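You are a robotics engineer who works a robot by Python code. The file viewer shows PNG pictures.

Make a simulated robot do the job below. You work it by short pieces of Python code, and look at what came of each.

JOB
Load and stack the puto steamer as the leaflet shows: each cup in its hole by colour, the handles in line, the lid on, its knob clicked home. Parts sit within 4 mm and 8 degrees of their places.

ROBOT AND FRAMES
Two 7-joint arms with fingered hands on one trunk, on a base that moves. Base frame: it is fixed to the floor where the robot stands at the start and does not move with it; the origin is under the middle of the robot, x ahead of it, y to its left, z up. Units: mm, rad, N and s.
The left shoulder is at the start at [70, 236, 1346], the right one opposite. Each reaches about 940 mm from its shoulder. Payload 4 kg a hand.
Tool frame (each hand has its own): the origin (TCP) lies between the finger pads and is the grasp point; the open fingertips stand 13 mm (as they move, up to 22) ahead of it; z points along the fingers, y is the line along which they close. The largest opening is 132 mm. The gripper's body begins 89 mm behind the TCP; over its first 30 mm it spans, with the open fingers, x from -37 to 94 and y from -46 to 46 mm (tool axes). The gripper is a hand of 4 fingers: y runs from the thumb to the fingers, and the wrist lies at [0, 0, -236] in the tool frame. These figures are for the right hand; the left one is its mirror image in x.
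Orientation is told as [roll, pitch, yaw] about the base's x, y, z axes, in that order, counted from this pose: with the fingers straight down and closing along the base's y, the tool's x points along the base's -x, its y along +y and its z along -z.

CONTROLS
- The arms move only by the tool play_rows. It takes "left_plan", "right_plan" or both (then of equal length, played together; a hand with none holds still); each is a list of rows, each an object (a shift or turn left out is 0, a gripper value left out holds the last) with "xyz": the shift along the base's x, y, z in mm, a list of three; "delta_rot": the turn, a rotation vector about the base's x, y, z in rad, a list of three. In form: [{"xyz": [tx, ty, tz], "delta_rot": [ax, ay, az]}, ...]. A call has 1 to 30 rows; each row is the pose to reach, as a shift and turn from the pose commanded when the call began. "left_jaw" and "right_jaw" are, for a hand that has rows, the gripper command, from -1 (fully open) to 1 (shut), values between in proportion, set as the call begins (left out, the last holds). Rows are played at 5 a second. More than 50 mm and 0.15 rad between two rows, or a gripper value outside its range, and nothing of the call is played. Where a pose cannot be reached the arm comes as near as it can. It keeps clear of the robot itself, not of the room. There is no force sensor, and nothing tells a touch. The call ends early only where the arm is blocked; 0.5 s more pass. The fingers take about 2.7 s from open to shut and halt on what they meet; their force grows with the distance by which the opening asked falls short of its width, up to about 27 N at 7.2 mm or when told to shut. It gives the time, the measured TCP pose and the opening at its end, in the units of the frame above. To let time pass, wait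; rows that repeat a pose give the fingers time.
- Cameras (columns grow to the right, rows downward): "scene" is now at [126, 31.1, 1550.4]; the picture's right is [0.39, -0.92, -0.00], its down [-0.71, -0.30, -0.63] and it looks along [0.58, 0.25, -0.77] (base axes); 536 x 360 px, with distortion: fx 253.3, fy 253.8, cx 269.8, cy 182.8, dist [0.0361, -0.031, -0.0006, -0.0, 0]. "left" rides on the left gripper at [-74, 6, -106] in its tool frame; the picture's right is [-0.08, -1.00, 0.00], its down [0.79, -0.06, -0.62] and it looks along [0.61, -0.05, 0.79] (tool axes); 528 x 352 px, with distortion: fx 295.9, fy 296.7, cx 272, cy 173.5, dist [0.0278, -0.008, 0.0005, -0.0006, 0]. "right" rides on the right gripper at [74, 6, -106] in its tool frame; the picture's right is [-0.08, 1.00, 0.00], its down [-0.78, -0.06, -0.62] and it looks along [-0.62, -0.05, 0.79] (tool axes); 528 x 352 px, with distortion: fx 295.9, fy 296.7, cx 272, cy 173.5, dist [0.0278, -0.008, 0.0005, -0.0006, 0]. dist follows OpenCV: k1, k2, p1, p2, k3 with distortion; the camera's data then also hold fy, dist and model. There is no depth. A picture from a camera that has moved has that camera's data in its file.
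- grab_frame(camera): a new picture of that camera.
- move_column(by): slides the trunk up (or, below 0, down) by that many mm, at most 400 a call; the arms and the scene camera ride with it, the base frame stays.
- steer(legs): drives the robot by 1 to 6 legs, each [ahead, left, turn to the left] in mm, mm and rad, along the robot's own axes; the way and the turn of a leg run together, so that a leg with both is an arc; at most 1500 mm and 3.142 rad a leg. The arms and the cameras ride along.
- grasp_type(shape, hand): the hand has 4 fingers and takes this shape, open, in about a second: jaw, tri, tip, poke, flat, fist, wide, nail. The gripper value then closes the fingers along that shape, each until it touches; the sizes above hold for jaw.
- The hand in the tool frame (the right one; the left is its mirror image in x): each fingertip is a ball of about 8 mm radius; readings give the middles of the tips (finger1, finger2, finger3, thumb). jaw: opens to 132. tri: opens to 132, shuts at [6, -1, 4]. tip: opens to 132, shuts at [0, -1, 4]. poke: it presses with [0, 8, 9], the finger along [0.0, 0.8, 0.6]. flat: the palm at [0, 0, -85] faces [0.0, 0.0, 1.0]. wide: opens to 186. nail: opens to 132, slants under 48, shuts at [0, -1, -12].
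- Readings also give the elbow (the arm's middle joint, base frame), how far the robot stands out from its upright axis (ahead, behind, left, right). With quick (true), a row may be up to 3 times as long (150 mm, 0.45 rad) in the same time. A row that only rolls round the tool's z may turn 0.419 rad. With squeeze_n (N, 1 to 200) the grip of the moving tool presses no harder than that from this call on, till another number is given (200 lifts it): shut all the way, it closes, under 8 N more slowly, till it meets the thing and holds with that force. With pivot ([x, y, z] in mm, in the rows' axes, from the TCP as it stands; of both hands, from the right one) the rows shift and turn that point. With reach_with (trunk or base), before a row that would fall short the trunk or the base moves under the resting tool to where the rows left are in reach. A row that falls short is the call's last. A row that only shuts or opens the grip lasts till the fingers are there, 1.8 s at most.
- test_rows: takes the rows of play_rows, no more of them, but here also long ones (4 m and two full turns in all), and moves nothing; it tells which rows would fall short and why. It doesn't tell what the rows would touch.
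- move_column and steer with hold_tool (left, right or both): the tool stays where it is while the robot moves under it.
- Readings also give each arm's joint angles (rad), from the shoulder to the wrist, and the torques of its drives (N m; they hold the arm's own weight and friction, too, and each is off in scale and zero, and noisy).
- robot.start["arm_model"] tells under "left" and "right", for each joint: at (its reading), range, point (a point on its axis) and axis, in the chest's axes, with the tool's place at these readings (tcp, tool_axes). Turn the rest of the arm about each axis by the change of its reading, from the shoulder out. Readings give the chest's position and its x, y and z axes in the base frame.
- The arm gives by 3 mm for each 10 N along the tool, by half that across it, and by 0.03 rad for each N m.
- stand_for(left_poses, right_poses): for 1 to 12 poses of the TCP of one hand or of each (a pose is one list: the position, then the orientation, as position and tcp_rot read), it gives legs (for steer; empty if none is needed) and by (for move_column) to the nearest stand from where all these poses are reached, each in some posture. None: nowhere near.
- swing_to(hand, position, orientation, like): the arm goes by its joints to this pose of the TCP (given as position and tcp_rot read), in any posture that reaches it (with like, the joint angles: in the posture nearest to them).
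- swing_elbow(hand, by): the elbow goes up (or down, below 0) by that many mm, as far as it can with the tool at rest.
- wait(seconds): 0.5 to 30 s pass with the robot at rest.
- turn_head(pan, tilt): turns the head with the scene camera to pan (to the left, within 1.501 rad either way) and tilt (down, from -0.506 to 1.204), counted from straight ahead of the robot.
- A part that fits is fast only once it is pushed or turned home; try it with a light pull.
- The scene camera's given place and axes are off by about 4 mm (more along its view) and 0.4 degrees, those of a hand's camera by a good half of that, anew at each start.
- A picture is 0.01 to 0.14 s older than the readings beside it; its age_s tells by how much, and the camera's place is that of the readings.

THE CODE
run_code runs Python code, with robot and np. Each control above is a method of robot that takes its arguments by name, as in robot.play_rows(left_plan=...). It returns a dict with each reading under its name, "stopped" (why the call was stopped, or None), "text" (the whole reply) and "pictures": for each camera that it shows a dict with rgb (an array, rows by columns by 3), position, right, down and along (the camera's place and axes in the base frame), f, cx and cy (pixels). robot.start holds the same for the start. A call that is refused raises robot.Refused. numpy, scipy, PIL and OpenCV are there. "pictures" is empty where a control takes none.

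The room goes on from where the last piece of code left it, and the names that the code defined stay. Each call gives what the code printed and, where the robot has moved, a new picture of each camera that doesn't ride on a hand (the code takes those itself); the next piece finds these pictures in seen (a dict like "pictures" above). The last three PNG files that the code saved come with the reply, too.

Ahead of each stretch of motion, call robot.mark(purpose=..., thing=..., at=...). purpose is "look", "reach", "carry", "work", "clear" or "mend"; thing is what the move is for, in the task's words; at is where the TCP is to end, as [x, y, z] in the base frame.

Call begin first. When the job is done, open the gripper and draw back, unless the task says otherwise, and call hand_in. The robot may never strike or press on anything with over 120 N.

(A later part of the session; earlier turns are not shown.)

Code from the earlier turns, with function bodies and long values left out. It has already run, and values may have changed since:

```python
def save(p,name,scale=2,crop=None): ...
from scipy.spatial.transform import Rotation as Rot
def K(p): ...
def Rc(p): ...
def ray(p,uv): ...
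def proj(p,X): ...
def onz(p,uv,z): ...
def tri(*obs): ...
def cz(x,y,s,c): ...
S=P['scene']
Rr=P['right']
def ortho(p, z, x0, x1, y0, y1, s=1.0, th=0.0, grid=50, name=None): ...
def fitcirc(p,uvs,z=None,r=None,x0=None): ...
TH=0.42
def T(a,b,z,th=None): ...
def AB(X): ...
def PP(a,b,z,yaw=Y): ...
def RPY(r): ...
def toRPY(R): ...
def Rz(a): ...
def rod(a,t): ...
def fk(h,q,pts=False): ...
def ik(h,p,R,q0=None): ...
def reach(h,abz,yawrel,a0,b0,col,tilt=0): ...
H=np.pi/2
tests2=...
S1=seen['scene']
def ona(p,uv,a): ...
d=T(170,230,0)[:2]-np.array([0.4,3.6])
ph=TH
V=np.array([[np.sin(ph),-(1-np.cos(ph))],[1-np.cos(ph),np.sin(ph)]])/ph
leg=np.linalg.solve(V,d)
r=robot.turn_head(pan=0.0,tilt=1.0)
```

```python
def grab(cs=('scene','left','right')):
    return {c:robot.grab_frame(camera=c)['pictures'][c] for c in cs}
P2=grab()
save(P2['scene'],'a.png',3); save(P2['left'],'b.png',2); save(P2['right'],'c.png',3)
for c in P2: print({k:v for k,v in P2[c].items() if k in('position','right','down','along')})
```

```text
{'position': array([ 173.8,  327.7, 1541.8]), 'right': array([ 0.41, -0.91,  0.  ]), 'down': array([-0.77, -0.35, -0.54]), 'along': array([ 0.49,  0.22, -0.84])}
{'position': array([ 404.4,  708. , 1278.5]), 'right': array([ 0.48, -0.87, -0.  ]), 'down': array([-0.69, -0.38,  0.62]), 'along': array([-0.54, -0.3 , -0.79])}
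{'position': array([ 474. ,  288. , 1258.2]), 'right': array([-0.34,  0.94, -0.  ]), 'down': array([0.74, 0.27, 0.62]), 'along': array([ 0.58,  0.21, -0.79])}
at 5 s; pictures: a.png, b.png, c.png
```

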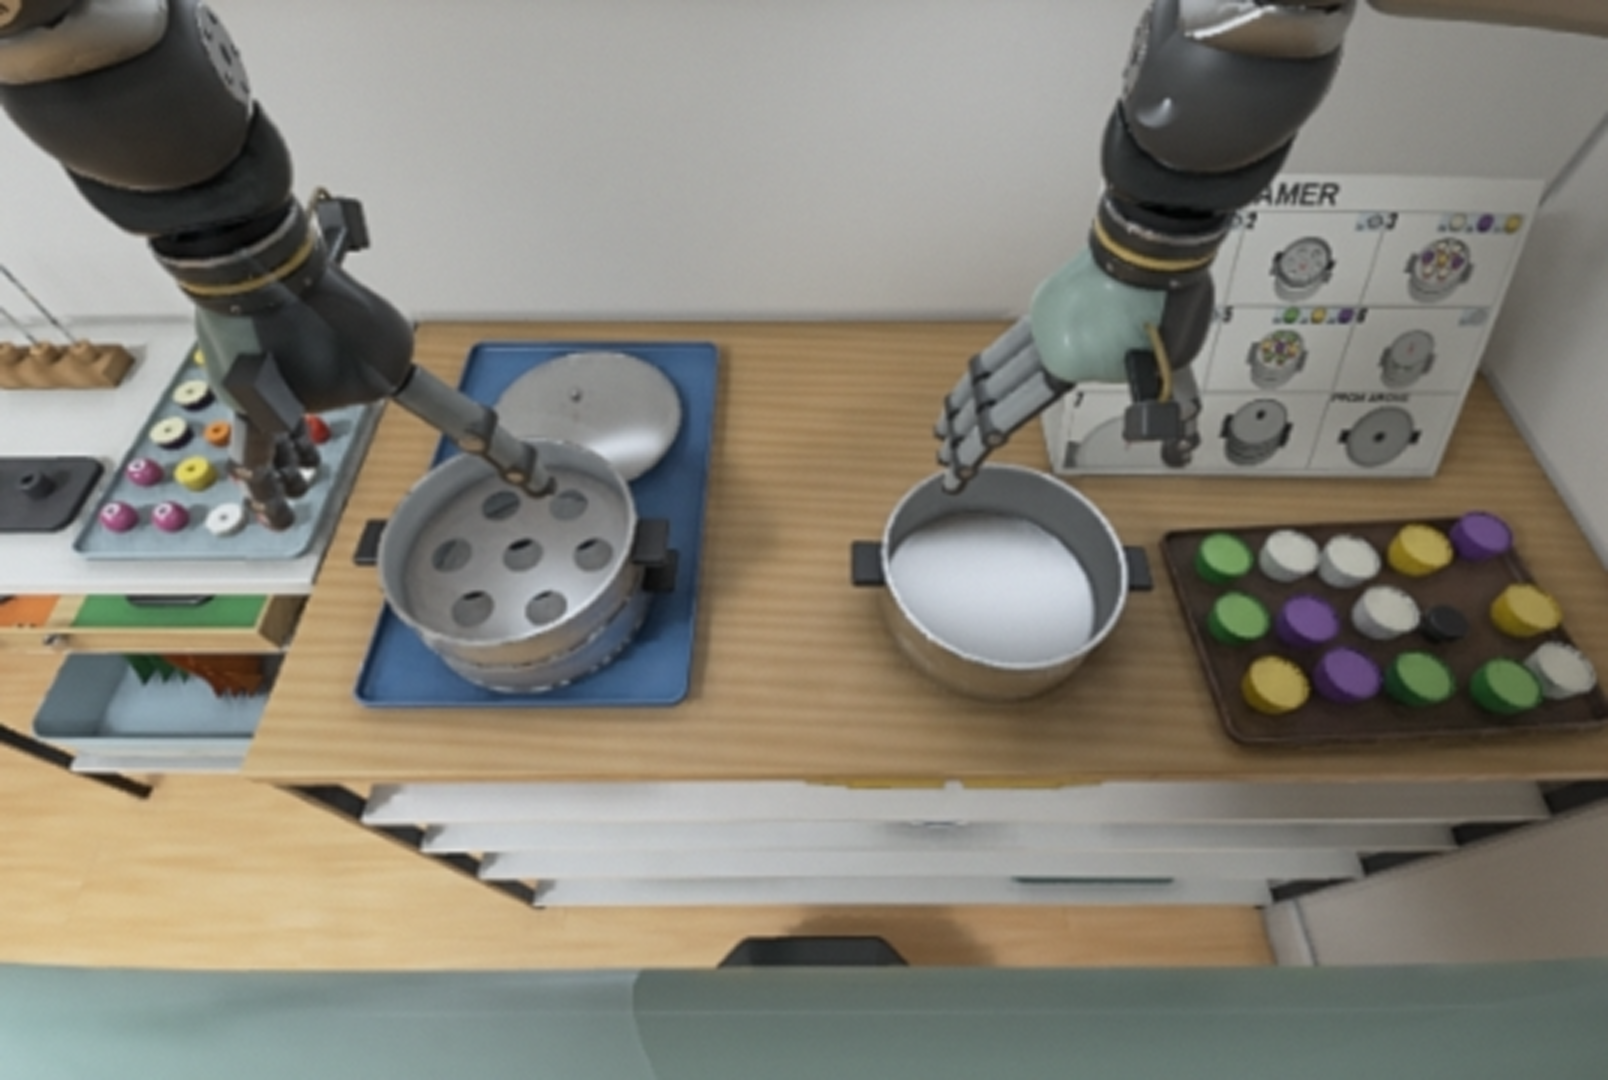

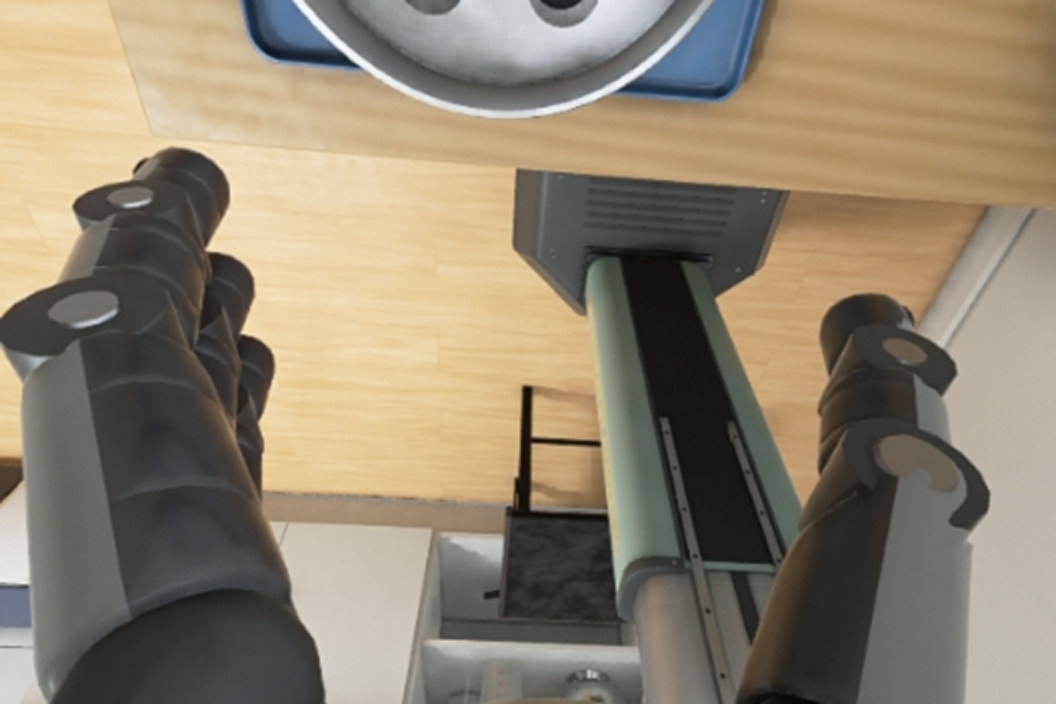

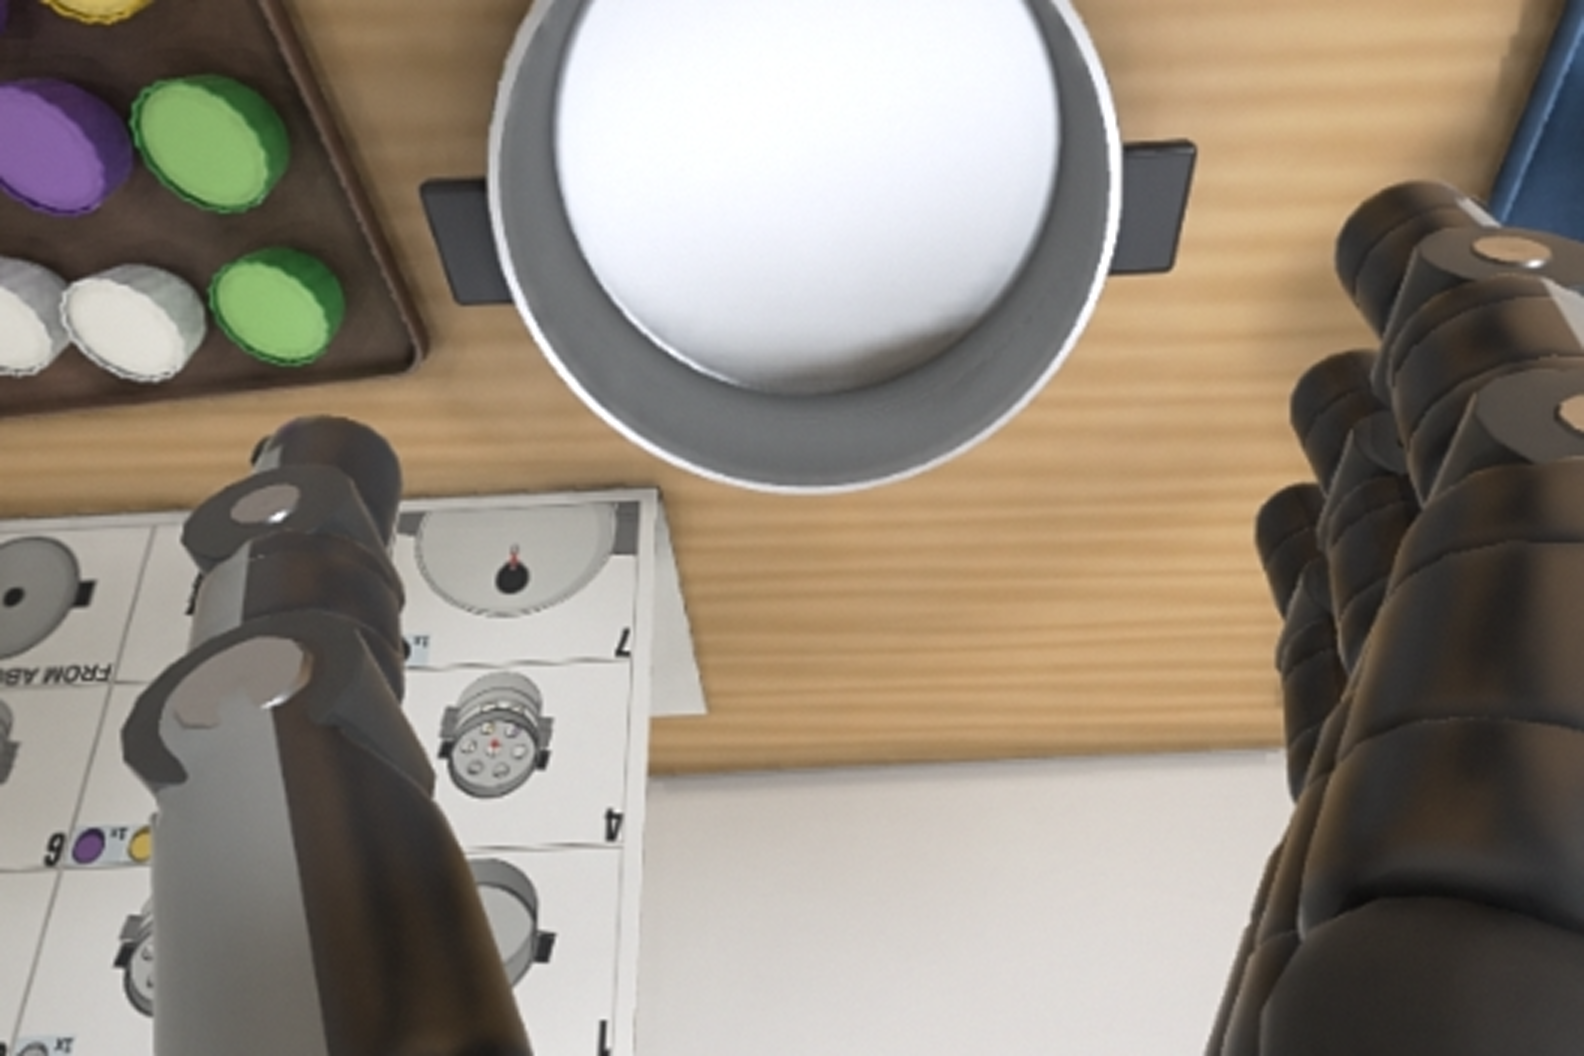

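```python
S2=P2['scene'];R2=P2['right'];L2=P2['left']
save(S2,'a.png',9,(110,105,250,245)); save(S2,'b.png',10,(275,145,395,240)); save(S2,'c.png',9,(380,160,536,255))
```

```text
at 5 s; pictures: a.png, b.png, c.png
```

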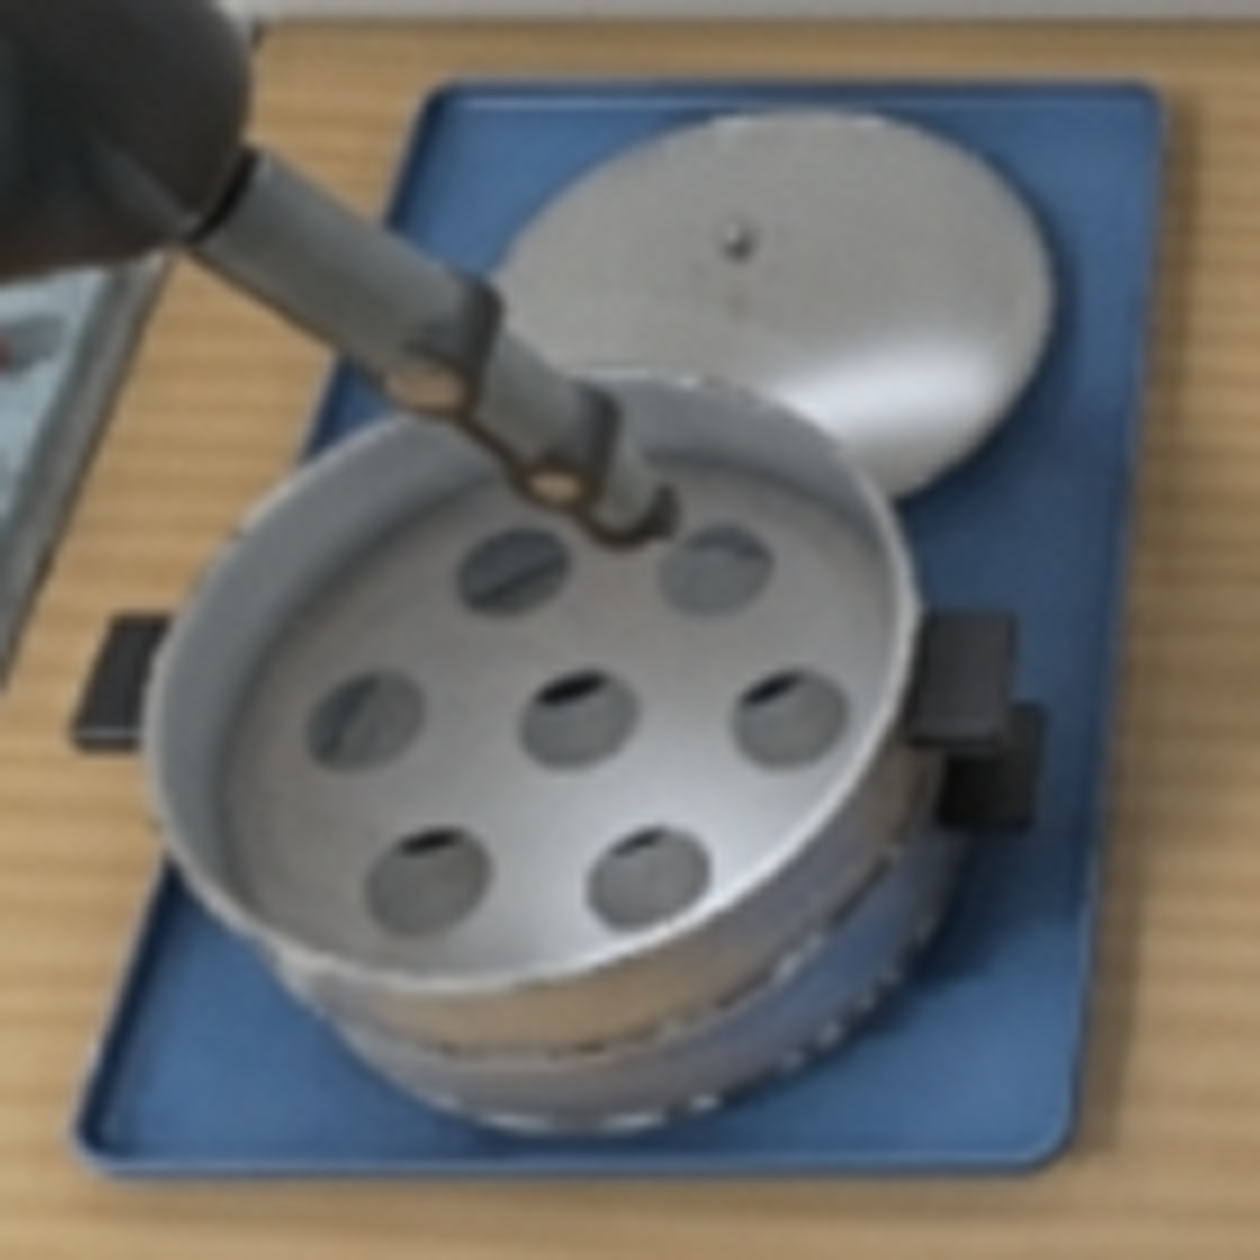

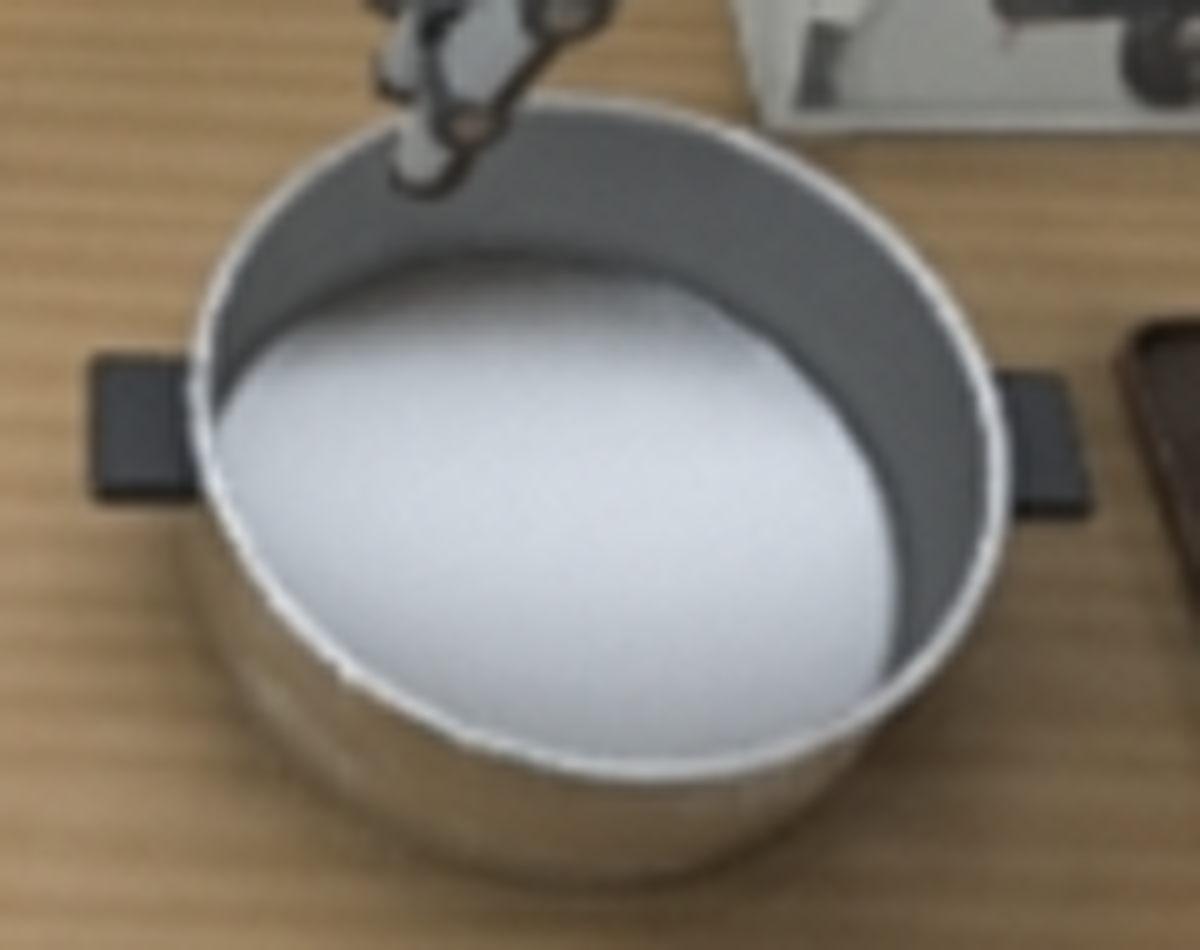

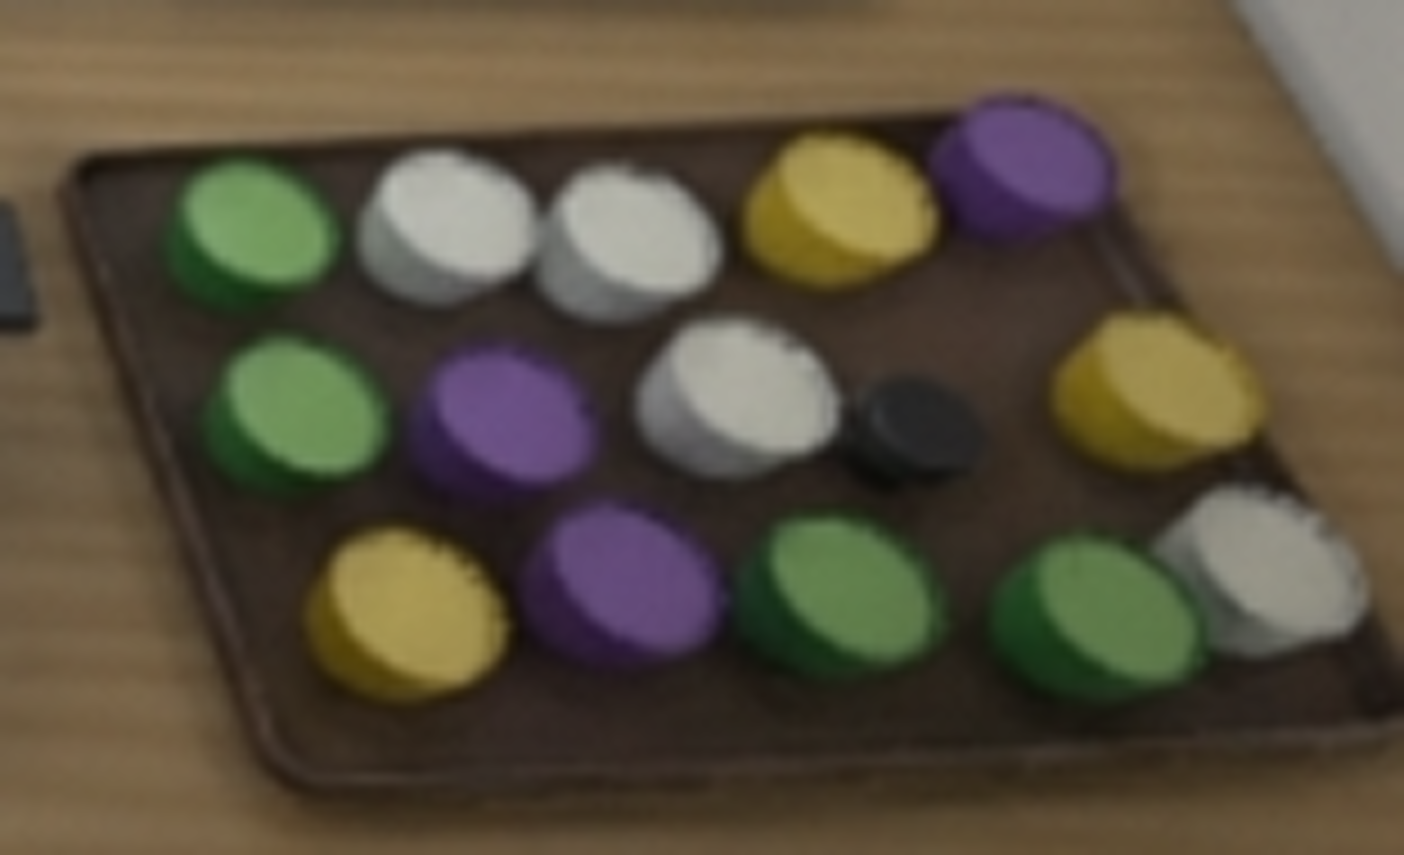

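```python
a0=lambda x,y:(S,cz(x,y,8,(45,110))); c0=lambda x,y:(S,cz(x,y,6,(195,140)))
a2=lambda x,y:(S2,cz(x,y,9,(110,105))); b2=lambda x,y:(S2,cz(x,y,10,(275,145))); c2=lambda x,y:(S2,cz(x,y,9,(380,160)))
r2=lambda x,y:(R2,cz(x,y,3,(0,0))); l2=lambda x,y:(L2,cz(x,y,2,(0,0))); r0=lambda x,y:(Rr,cz(x,y,5,(230,80)))
OBS={
'potL_back':[c0(50,186),b2(88,353),r2(1172,271)],
'potL_front':[c0(38,248),b2(90,492),r2(1196,147)],
'potR_back':[c0(553,186),b2(1062,371),r2(457,304)],
'potR_front':[c0(559,247),b2(1094,507),r2(419,186)],
't1R_back':[a0(820,436),a2(1017,614)],
't1R_front':[a0(785,520),a2(1002,738)],
't2R_back':[a0(866,522),a2(1047,706)],
'h_c':[a0(476,522),a2(579,720)],
'h_l':[a0(309,526),a2(365,720)],
'h_bl':[a0(448,420),a2(513,572)],
'h_br':[a0(610,418),a2(716,570)],
'stud':[a0(694,192),a2(735,232)],
'g1':[c0(719,208),c2(254,222),r2(270,314)],
'g2':[c0(724,300),c2(304,408),r2(199,147)],
'w1':[c0(835,202),c2(460,215),r2(122,329)],
'w2':[c0(935,208),c2(641,232),r0(791,657)],
'y2':[c0(1063,188),c2(857,200),r0(588,744)],
'p3':[c0(1177,163),c2(1035,158),r0(432,829)],
'y3':[c0(1233,277),c2(1180,380),r0(324,704)],
'w3':[c0(984,285),c2(755,388),r0(700,560)],
'p1':[c0(845,303),c2(516,416)],
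'y1':[c0(767,404),c2(418,609)],
'p2':[c0(895,383),c2(638,582),r0(840,340)],
'g3':[c0(1022,385),c2(858,590),r0(622,416)],
'g4':[c0(1173,398),c2(1122,612),r0(379,493)],
'w4':[c2(1275,565),r0(240,587)],
'knob':[c0(1088,307),c2(922,422),r0(523,584)],
'tray_fl':[a0(75,880),a2(88,1168),l2(268,58)],
'corner_l':[(S2,cz(246,770,3,(0,0))),l2(155,135)],
'leaf_bl':[(S,cz(820,466,3,(0,0))),b2(770,130),r2(657,490)],
}
for k,o in OBS.items():
    X,res=tri(*o); print(k,AB(X),*res)
```

```text
potL_back [692.96 192.11 929.56] [-0.7 -0.7] [-0.3  0.2] [-3.  -1.1]
potL_front [648.09 192.32 929.07] [-0.9 -0.4] [-0.2 -0.2] [-3.6 -1.1]
potR_back [690.58 -86.64 925.01] [-0.  -0.1] [-0.9  0.4] [-2.1  0.5]
potR_front [645.81 -86.24 924.69] [-0.4  0.2] [-0.6  0.4] [-2.5  1.4]
t1R_back [699.96 364.05 953.38] [ 0.1 -0.2] [-0.1  0.3]
t1R_front [653.28 363.28 955.37] [ 0.1 -0.2] [-0.1  0.2]
t2R_back [695.74 361.31 906.01] [ 0.2 -0.3] [-0.2  0.3]
h_c [675.24 502.43 930.37] [ 0. -0.] [-0.  0.]
h_l [676.57 570.85 927.52] [ 0. -0.] [-0.  0.]
h_bl [731.35 535.32 931.52] [ 0.1 -0.1] [-0.1  0.1]
h_br [734.08 470.29 929.27] [ 0.1 -0.1] [-0.1  0.1]
stud [902.56 497.62 911.11] [ 0.1 -0.2] [-0.1  0.3]
g1 [ 705.3  -185.65  888.24] [ 0.1 -0.2] [-0.4  0.4] [-0.7  0.5]
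g2 [ 633.85 -178.63  892.83] [0. 0.] [-0.5  0.1] [-1.3  0.3]
w1 [ 707.24 -252.89  890.03] [ 0.1 -0.2] [-0.7  0.4] [-1.1  0.5]
w2 [ 692.07 -302.15  902.52] [-0.5 -0.4] [0.1 0.7] [-0.6  0.5]
y2 [ 705.3  -378.08  901.24] [-0.4 -0. ] [-0.2  0.8] [-0.5  1.5]
p3 [ 723.55 -447.28  900.38] [-0.9  0.1] [0.  0.6] [-0.9  1.5]
y3 [ 637.31 -450.41  904.33] [-0.4 -0.1] [-0.1  0.6] [-0.5  0.9]
w3 [ 634.77 -315.91  903.41] [-0.5 -0.2] [0.1 0.5] [-0.6  0.7]
p1 [ 629.78 -243.57  895.31] [ 0.1 -0.2] [-0.1  0.2]
y1 [ 564.49 -191.62  895.84] [ 0.1 -0.2] [-0.1  0.2]
p2 [ 570.69 -255.61  903.92] [-0.3 -0. ] [ 0.3 -0. ] [-0.4 -0.1]
g3 [ 567.25 -318.85  905.08] [-0.5  0.1] [0.3 0.2] [-0.4  0.7]
g4 [ 559.42 -393.74  905.22] [-0.3 -0.2] [-0.   0.5] [-0.4  0.6]
w4 [ 575.43 -449.8   903.58] [-0.2  0.3] [-0.   0.7]
knob [ 627.18 -371.88  893.68] [-0.8 -0.4] [0.2 0.8] [-0.9  1. ]
tray_fl [552.82 649.05 861.3 ] [-1.5  0. ] [0.5 0.3] [ 1.5 -1.5]
corner_l [492.99 737.78 857.03] [-1.4 -0. ] [ 2.5 -0.6]
leaf_bl [832.01 -43.88 858.61] [-0.3 -0.1] [-1. -0.] [-2.6 -0.2]
at 5 s; pictures: none, as the robot has not moved
```

```python
robot.mark(purpose='reach',thing='upper tier of the stack, by its handles',at=list(T(676,375,950)))
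r=robot.grasp_type(shape='tip',hand='right')
r=robot.grasp_type(shape='tip',hand='left'); print(r['text']); ST=r
P3=grab(); save(P3['scene'],'a.png',3); save(P3['left'],'b.png',2); save(P3['right'],'c.png',2)
```

```text
clock: 7.2
left_position: [338.1, 672.1, 1172.3]
left_tcp_rot: [0.0, 0.001, 0.427]
left_opening: 131.9
left_shape: tip
left_fingertips: [[-23.0, 97.8, -9.0], [0.3, 74.1, 5.5], [24.0, 97.6, -9.3], [0.0, -76.3, 3.0]]
left_joint angles: [2.288, 0.897, -1.958, 2.225, -1.461, 0.457, -1.873]
left_joint torques: [11.3, -6.31, 5.01, -3.14, -0.17, 0.1, 0.07]
left_elbow: [92.5, 826.4, 1494.8]
right_position: [542.5, 312.4, 1154.4]
right_tcp_rot: [-0.001, 0.001, 0.427]
right_opening: 131.9
right_shape: tip
right_fingertips: [[22.8, 101.8, -12.0], [0.4, 73.8, 5.7], [-22.9, 101.5, -11.8], [0.3, -76.0, 4.4]]
right_joint angles: [2.077, 0.667, -1.801, 2.068, -1.461, 0.387, 1.377]
right_joint torques: [14.29, -2.93, 6.23, -3.71, 0.07, -0.08, -0.05]
right_elbow: [537.6, 22.6, 1481.3]
trunk travel left (down, up): [-825.0, 115.0]
robot x, y, heading: [61.9, 277.2, 0.422]
stands out: [519.0, 288.0, 565.0, 498.0]
chest position: [64.2, 278.3, 1345.0]
chest axes: [[0.9105, 0.4134, -0.0032], [-0.4134, 0.9105, -0.0003], [0.0028, 0.0016, 1.0]]
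head pan, tilt: [-0.002, 1.0]
at 7 s; pictures: scene, a.png, b.png, c.png
```

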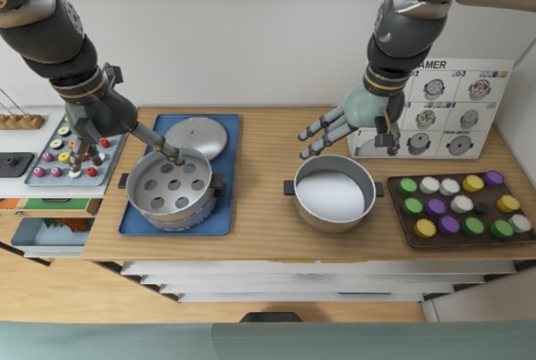

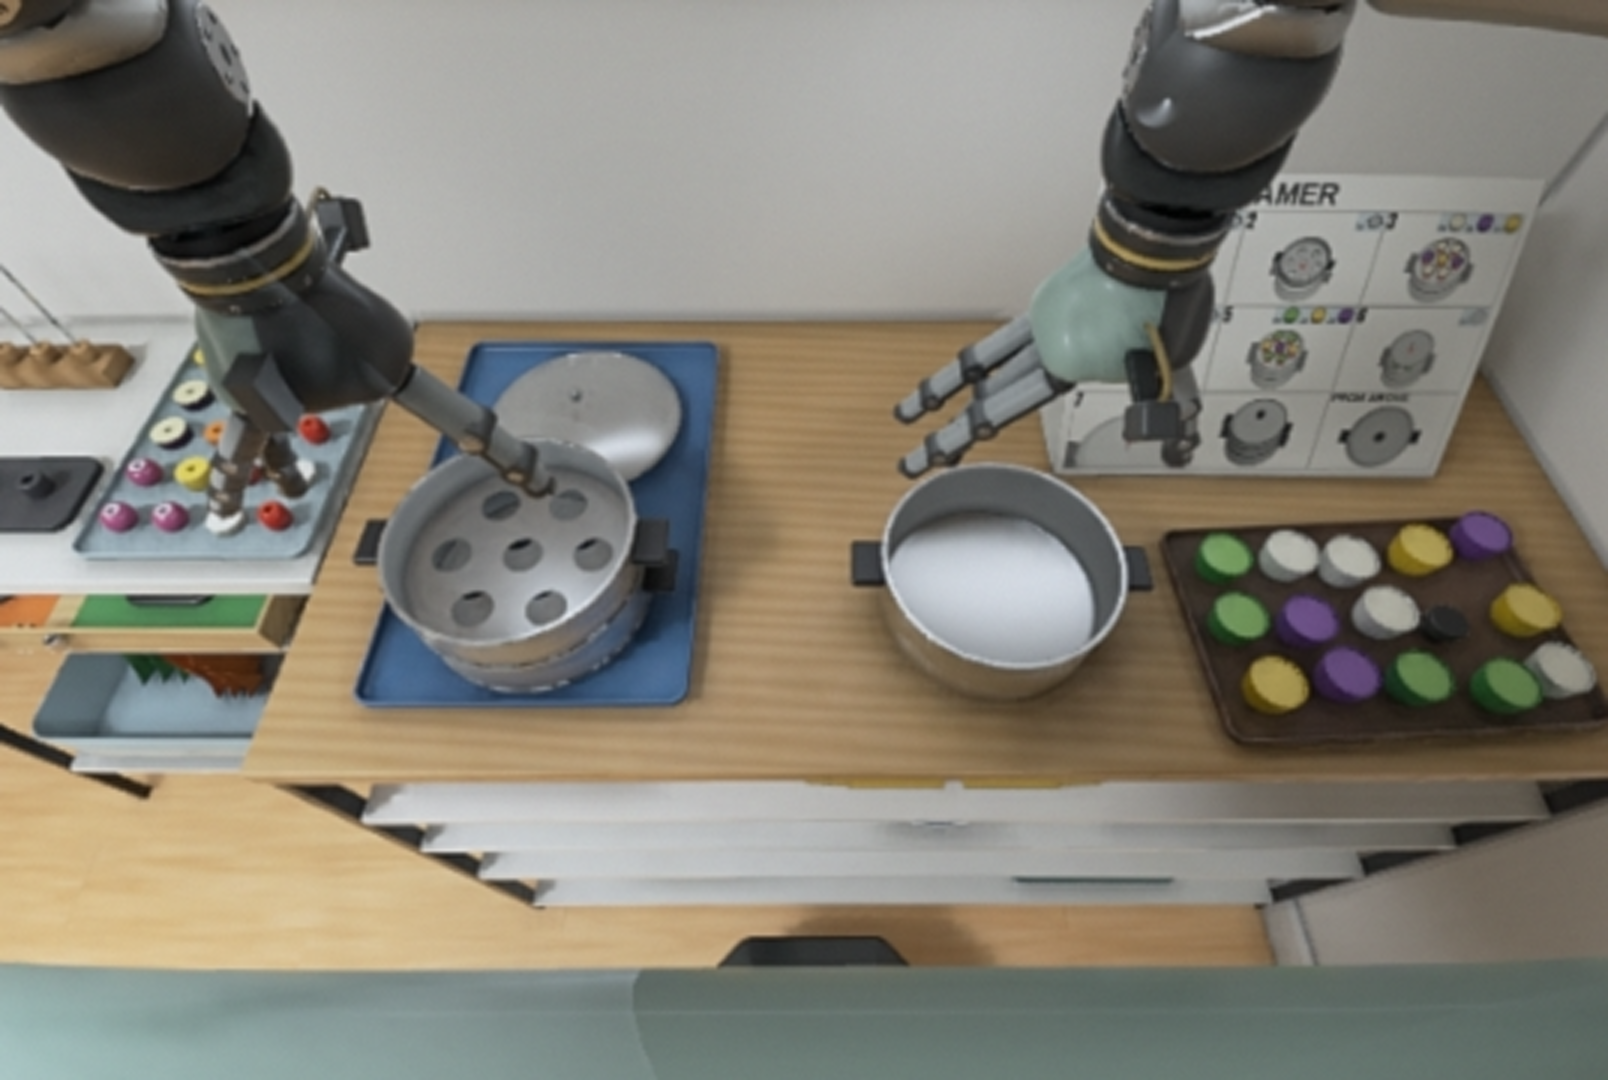

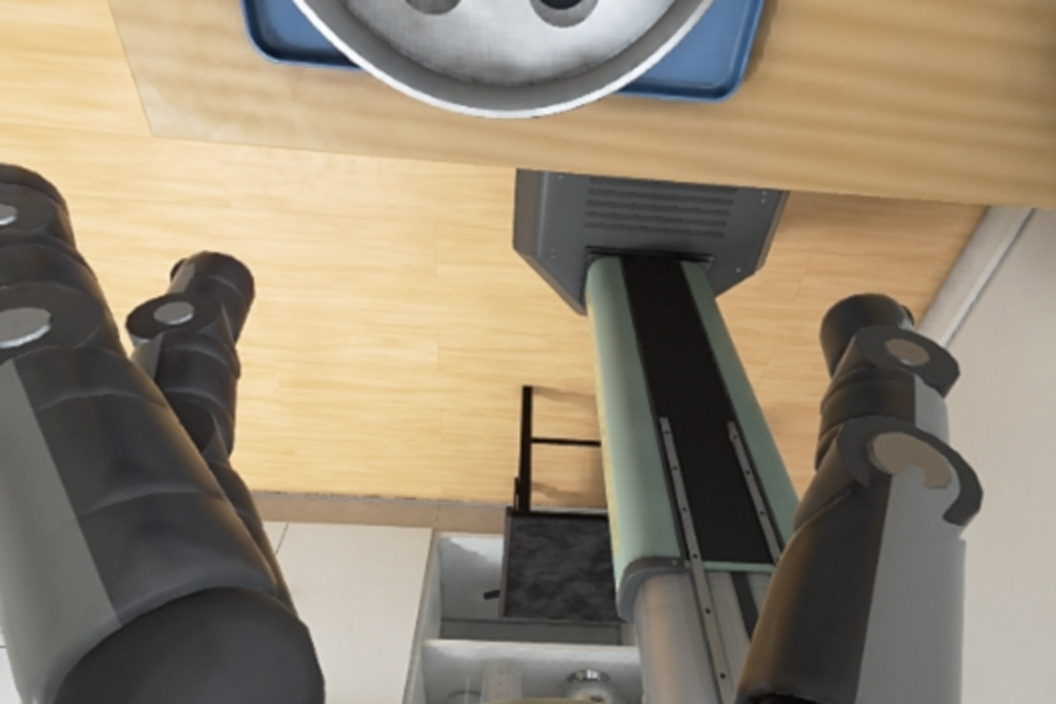

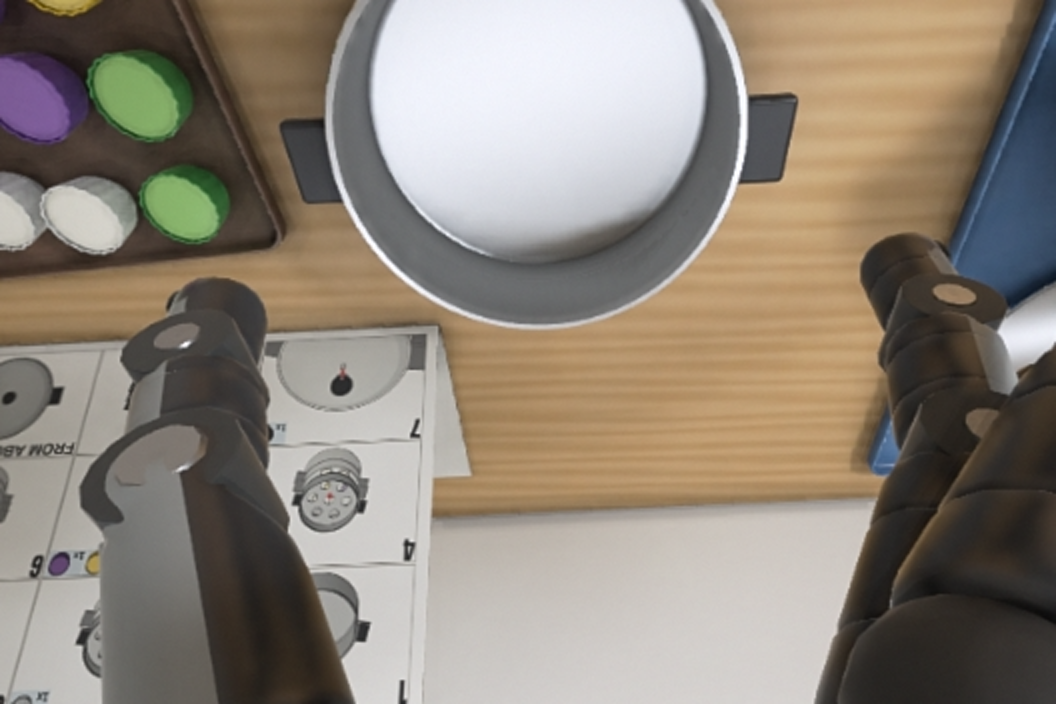

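```python
for c in P2: print(c,P3[c]['position']-P2[c]['position'],Rot.from_matrix(Rc(P3[c]).T@Rc(P2[c])).as_rotvec()*1000)
from scipy.spatial.transform import Slerp
CMD={h:(np.array(ST[h+'_position'],float),RPY(ST[h+'_tcp_rot'])) for h in('left','right')}
def jaw(w): return float(np.clip(1-2*w/132.,-1,1))
def ORI(yaw,tilt=0,roll=0):
    # yaw relative to the table's axes; tilt: fingertips lean ahead; roll: about table's a axis
    return Rz(TH)@Rot.from_rotvec([roll,-tilt,0]).as_matrix()@RPY([0,0,yaw])
def dense(start,wps,blend=30):
    ps=[start[0]]+[np.array(w[0],float) for w in wps]; Rs=[start[1]]+[w[1] for w in wps]
    n=len(ps); sl=Slerp(np.arange(n),Rot.from_matrix(np.array(Rs)))
    Ls=[max(np.linalg.norm(ps[i+1]-ps[i]),1e-6) for i in range(n-1)]
    def lin(s):
        i=min(int(s),n-2); return ps[i]+(ps[i+1]-ps[i])*(s-i)
    ss=np.linspace(0,n-1,400*(n-1)+1); pts=np.array([lin(s) for s in ss])
    for i in range(1,n-1):
        bl=blend[i-1] if np.ndim(blend) else blend
        if bl<=0: continue
        f0=min(bl/Ls[i-1],.5);f1=min(bl/Ls[i],.5); A=lin(i-f0);B=lin(i+f1)
        m=(ss>i-f0)&(ss<i+f1); t=np.where(ss[m]<i,.5*(ss[m]-(i-f0))/f0,.5+.5*(ss[m]-i)/f1)[:,None]
        pts[m]=(1-t)**2*A+2*t*(1-t)*ps[i]+t*t*B
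    return pts,sl(ss)
def plan(way,v=42,w=0.13,blend=30,vend=None,acc=18,vstart=None):
    D={h:dense(CMD[h],way[h],blend) for h in way}
    c=None
    for h,(pts,rs) in D.items():
        d=np.linalg.norm(np.diff(pts,axis=0),axis=1); a=(rs[1:]*rs[:-1].inv()).magnitude()*v/w
        ci=np.maximum(d,a); c=ci if c is None else np.maximum(c,ci)
    c=c+1e-9; s=np.r_[0,np.cumsum(c)]; Lt=s[-1]; sm=(s[1:]+s[:-1])/2
    vel=np.minimum(v,np.minimum(np.sqrt(16+2*(vstart or acc)*sm),np.sqrt(9+2*(vend or acc)*(Lt-sm))))
    t=np.r_[0,np.cumsum(c/vel)]; N=max(1,int(np.ceil(t[-1]-0.05)))
    idx=np.clip(np.searchsorted(t,np.linspace(0,t[-1],N+1)[1:]-1e-9),0,len(t)-1); idx[-1]=len(t)-1
    return {h:[(D[h][0][i],D[h][1][int(i)].as_matrix()) for i in idx] for h in way}
def torows(h,poses):
    p0,Rr0=CMD[h]
    return [{'xyz':[float(x) for x in p-p0],'delta_rot':[float(x) for x in Rot.from_matrix(R@Rr0.T).as_rotvec()]} for p,R in poses]
def test(way,**k):
    pl=plan(way,**k)
    n=len(next(iter(pl.values())))
    if n>30:
        ii=np.linspace(0,n-1,30).round().astype(int); pl={h:[pl[h][i] for i in ii] for h in pl}
    r=robot.test_rows(**{h+'_plan':torows(h,pl[h]) for h in pl}); print(n,'rows:',r['text']); return r
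LOG=[]
def report(r,hs=('left','right')):
    for h in hs:
        p=np.array(r[h+'_position']);R=RPY(r[h+'_tcp_rot'])
        print(h,'abz',AB(p),'err',AB(p-CMD[h][0]),'rot err',AB(Rot.from_matrix(R@CMD[h][1].T).as_rotvec()*1000).round(),'open',r[h+'_opening'])
    print('t',r['clock'],'stopped',r['stopped'],'chest',AB(r['chest position']))
def play(pl,jaws={},quiet=False,**kw):
    global ST
    n=len(next(iter(pl.values())))
    for i in range(0,n,30):
        a={h+'_plan':torows(h,pl[h][i:i+30]) for h in pl}
        for h in jaws: a[h+'_jaw']=jaws[h]
        r=robot.play_rows(**a,**kw); ST=r
        for h in pl: CMD[h]=pl[h][i:i+30][-1]
        LOG.append((dict(CMD),{k:v for k,v in r.items() if k!='pictures'}))
        if r['stopped']:
            print(r['text']); report(r,list(pl)); raise RuntimeError('stopped: '+str(r['stopped']))
    if not quiet: report(r,list(pl))
    return r
def go(way,jaws={},v=42,w=0.13,blend=30,vend=None,vstart=None,**kw): return play(plan(way,v=v,w=w,blend=blend,vend=vend,vstart=vstart),jaws,**kw)
def grip(jaws,n=1,**kw): return play({h:[CMD[h]]*n for h in jaws},jaws,**kw)
way={'left':[(T(676,630,1040),ORI(H))],'right':[(T(676,374,1040),ORI(H))]}
test(way)
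```

```text
scene [-0.1  0.   0. ] [-0.07  0.13 -0.08]
left [0. 0. 0.] [ 0.06 -0.03 -0.06]
right [0. 0. 0.] [-0.07 -0.05 -0.03]
14 rows: every row is in reach
left fingertips at the last pose, as now bent (base frame): [[261.0, 832.0, 1049.0], [292.0, 821.0, 1035.0], [280.0, 790.0, 1049.0], [429.0, 882.0, 1037.0]]
right fingertips at the last pose, as now bent (base frame): [[381.0, 554.0, 1052.0], [397.0, 587.0, 1035.0], [362.0, 596.0, 1052.0], [534.0, 648.0, 1036.0]]
at 7 s; pictures: scene
```

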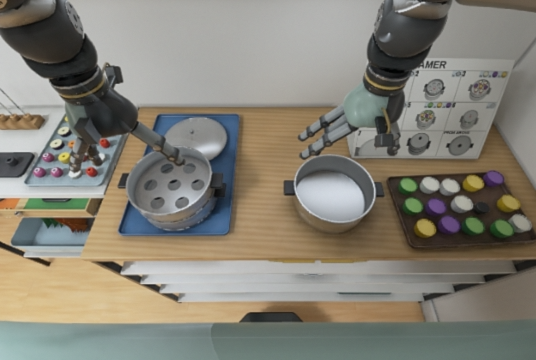

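```python
robot.mark(purpose='reach',thing='upper tier of the stack, by its handles',at=list(T(676,374,1040)))
r=go(way,{'left':jaw(80),'right':jaw(80)}); print(r['text'])
P4=grab(); ST4=r; save(P4['scene'],'a.png',3); save(P4['left'],'b.png',3); save(P4['right'],'c.png',3)
```

```text
left abz [ 676.08  630.08 1040.2 ] err [0.08 0.08 0.2 ] rot err [-3.  2.  0.] open 80.2
right abz [ 674.46  373.11 1038.9 ] err [-1.54 -0.89 -1.1 ] rot err [ 2.  5. -3.] open 79.7
t 11.2 stopped None chest [ 171.37  230.23 1344.3 ]
clock: 11.2
left_position: [360.4, 851.0, 1040.2]
left_tcp_rot: [0.002, 0.003, 1.991]
left_opening: 80.2
left_shape: tip
left_fingertips: [[-23.2, 102.6, -11.8], [-0.3, 47.0, 4.9], [22.9, 103.1, -11.8], [-0.6, -49.8, 4.2]]
left_joint angles: [2.098, 1.005, -2.288, 1.758, -1.262, 0.22, -0.888]
left_joint torques: [13.3, -7.37, 5.81, -1.93, -0.19, 0.04, 0.09]
left_elbow: [80.4, 850.7, 1431.2]
right_position: [463.7, 615.7, 1038.9]
right_tcp_rot: [0.005, -0.002, 1.988]
right_opening: 79.7
right_shape: tip
right_fingertips: [[23.5, 102.7, -13.4], [0.8, 48.3, 5.2], [-22.7, 103.3, -13.4], [-0.1, -49.2, 2.9]]
right_joint angles: [1.951, -0.298, -2.105, 1.267, -1.038, 0.532, 0.051]
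right_joint torques: [16.98, 6.24, 5.01, -5.6, -0.03, 0.0, -0.04]
right_elbow: [447.7, 334.1, 1450.5]
left joints allow a turn about the tool's z of: [2.094, -3.84]
right joints allow a turn about the tool's z of: [3.142, -1.047]
trunk travel left (down, up): [-825.0, 115.0]
robot x, y, heading: [61.9, 277.2, 0.422]
stands out: [589.0, 288.0, 601.0, 305.0]
chest position: [62.6, 280.1, 1344.3]
chest axes: [[0.9105, 0.4134, -0.0036], [-0.4135, 0.9105, -0.0021], [0.0024, 0.0034, 1.0]]
head pan, tilt: [-0.002, 1.0]
at 11 s; pictures: scene, a.png, b.png, c.png
```

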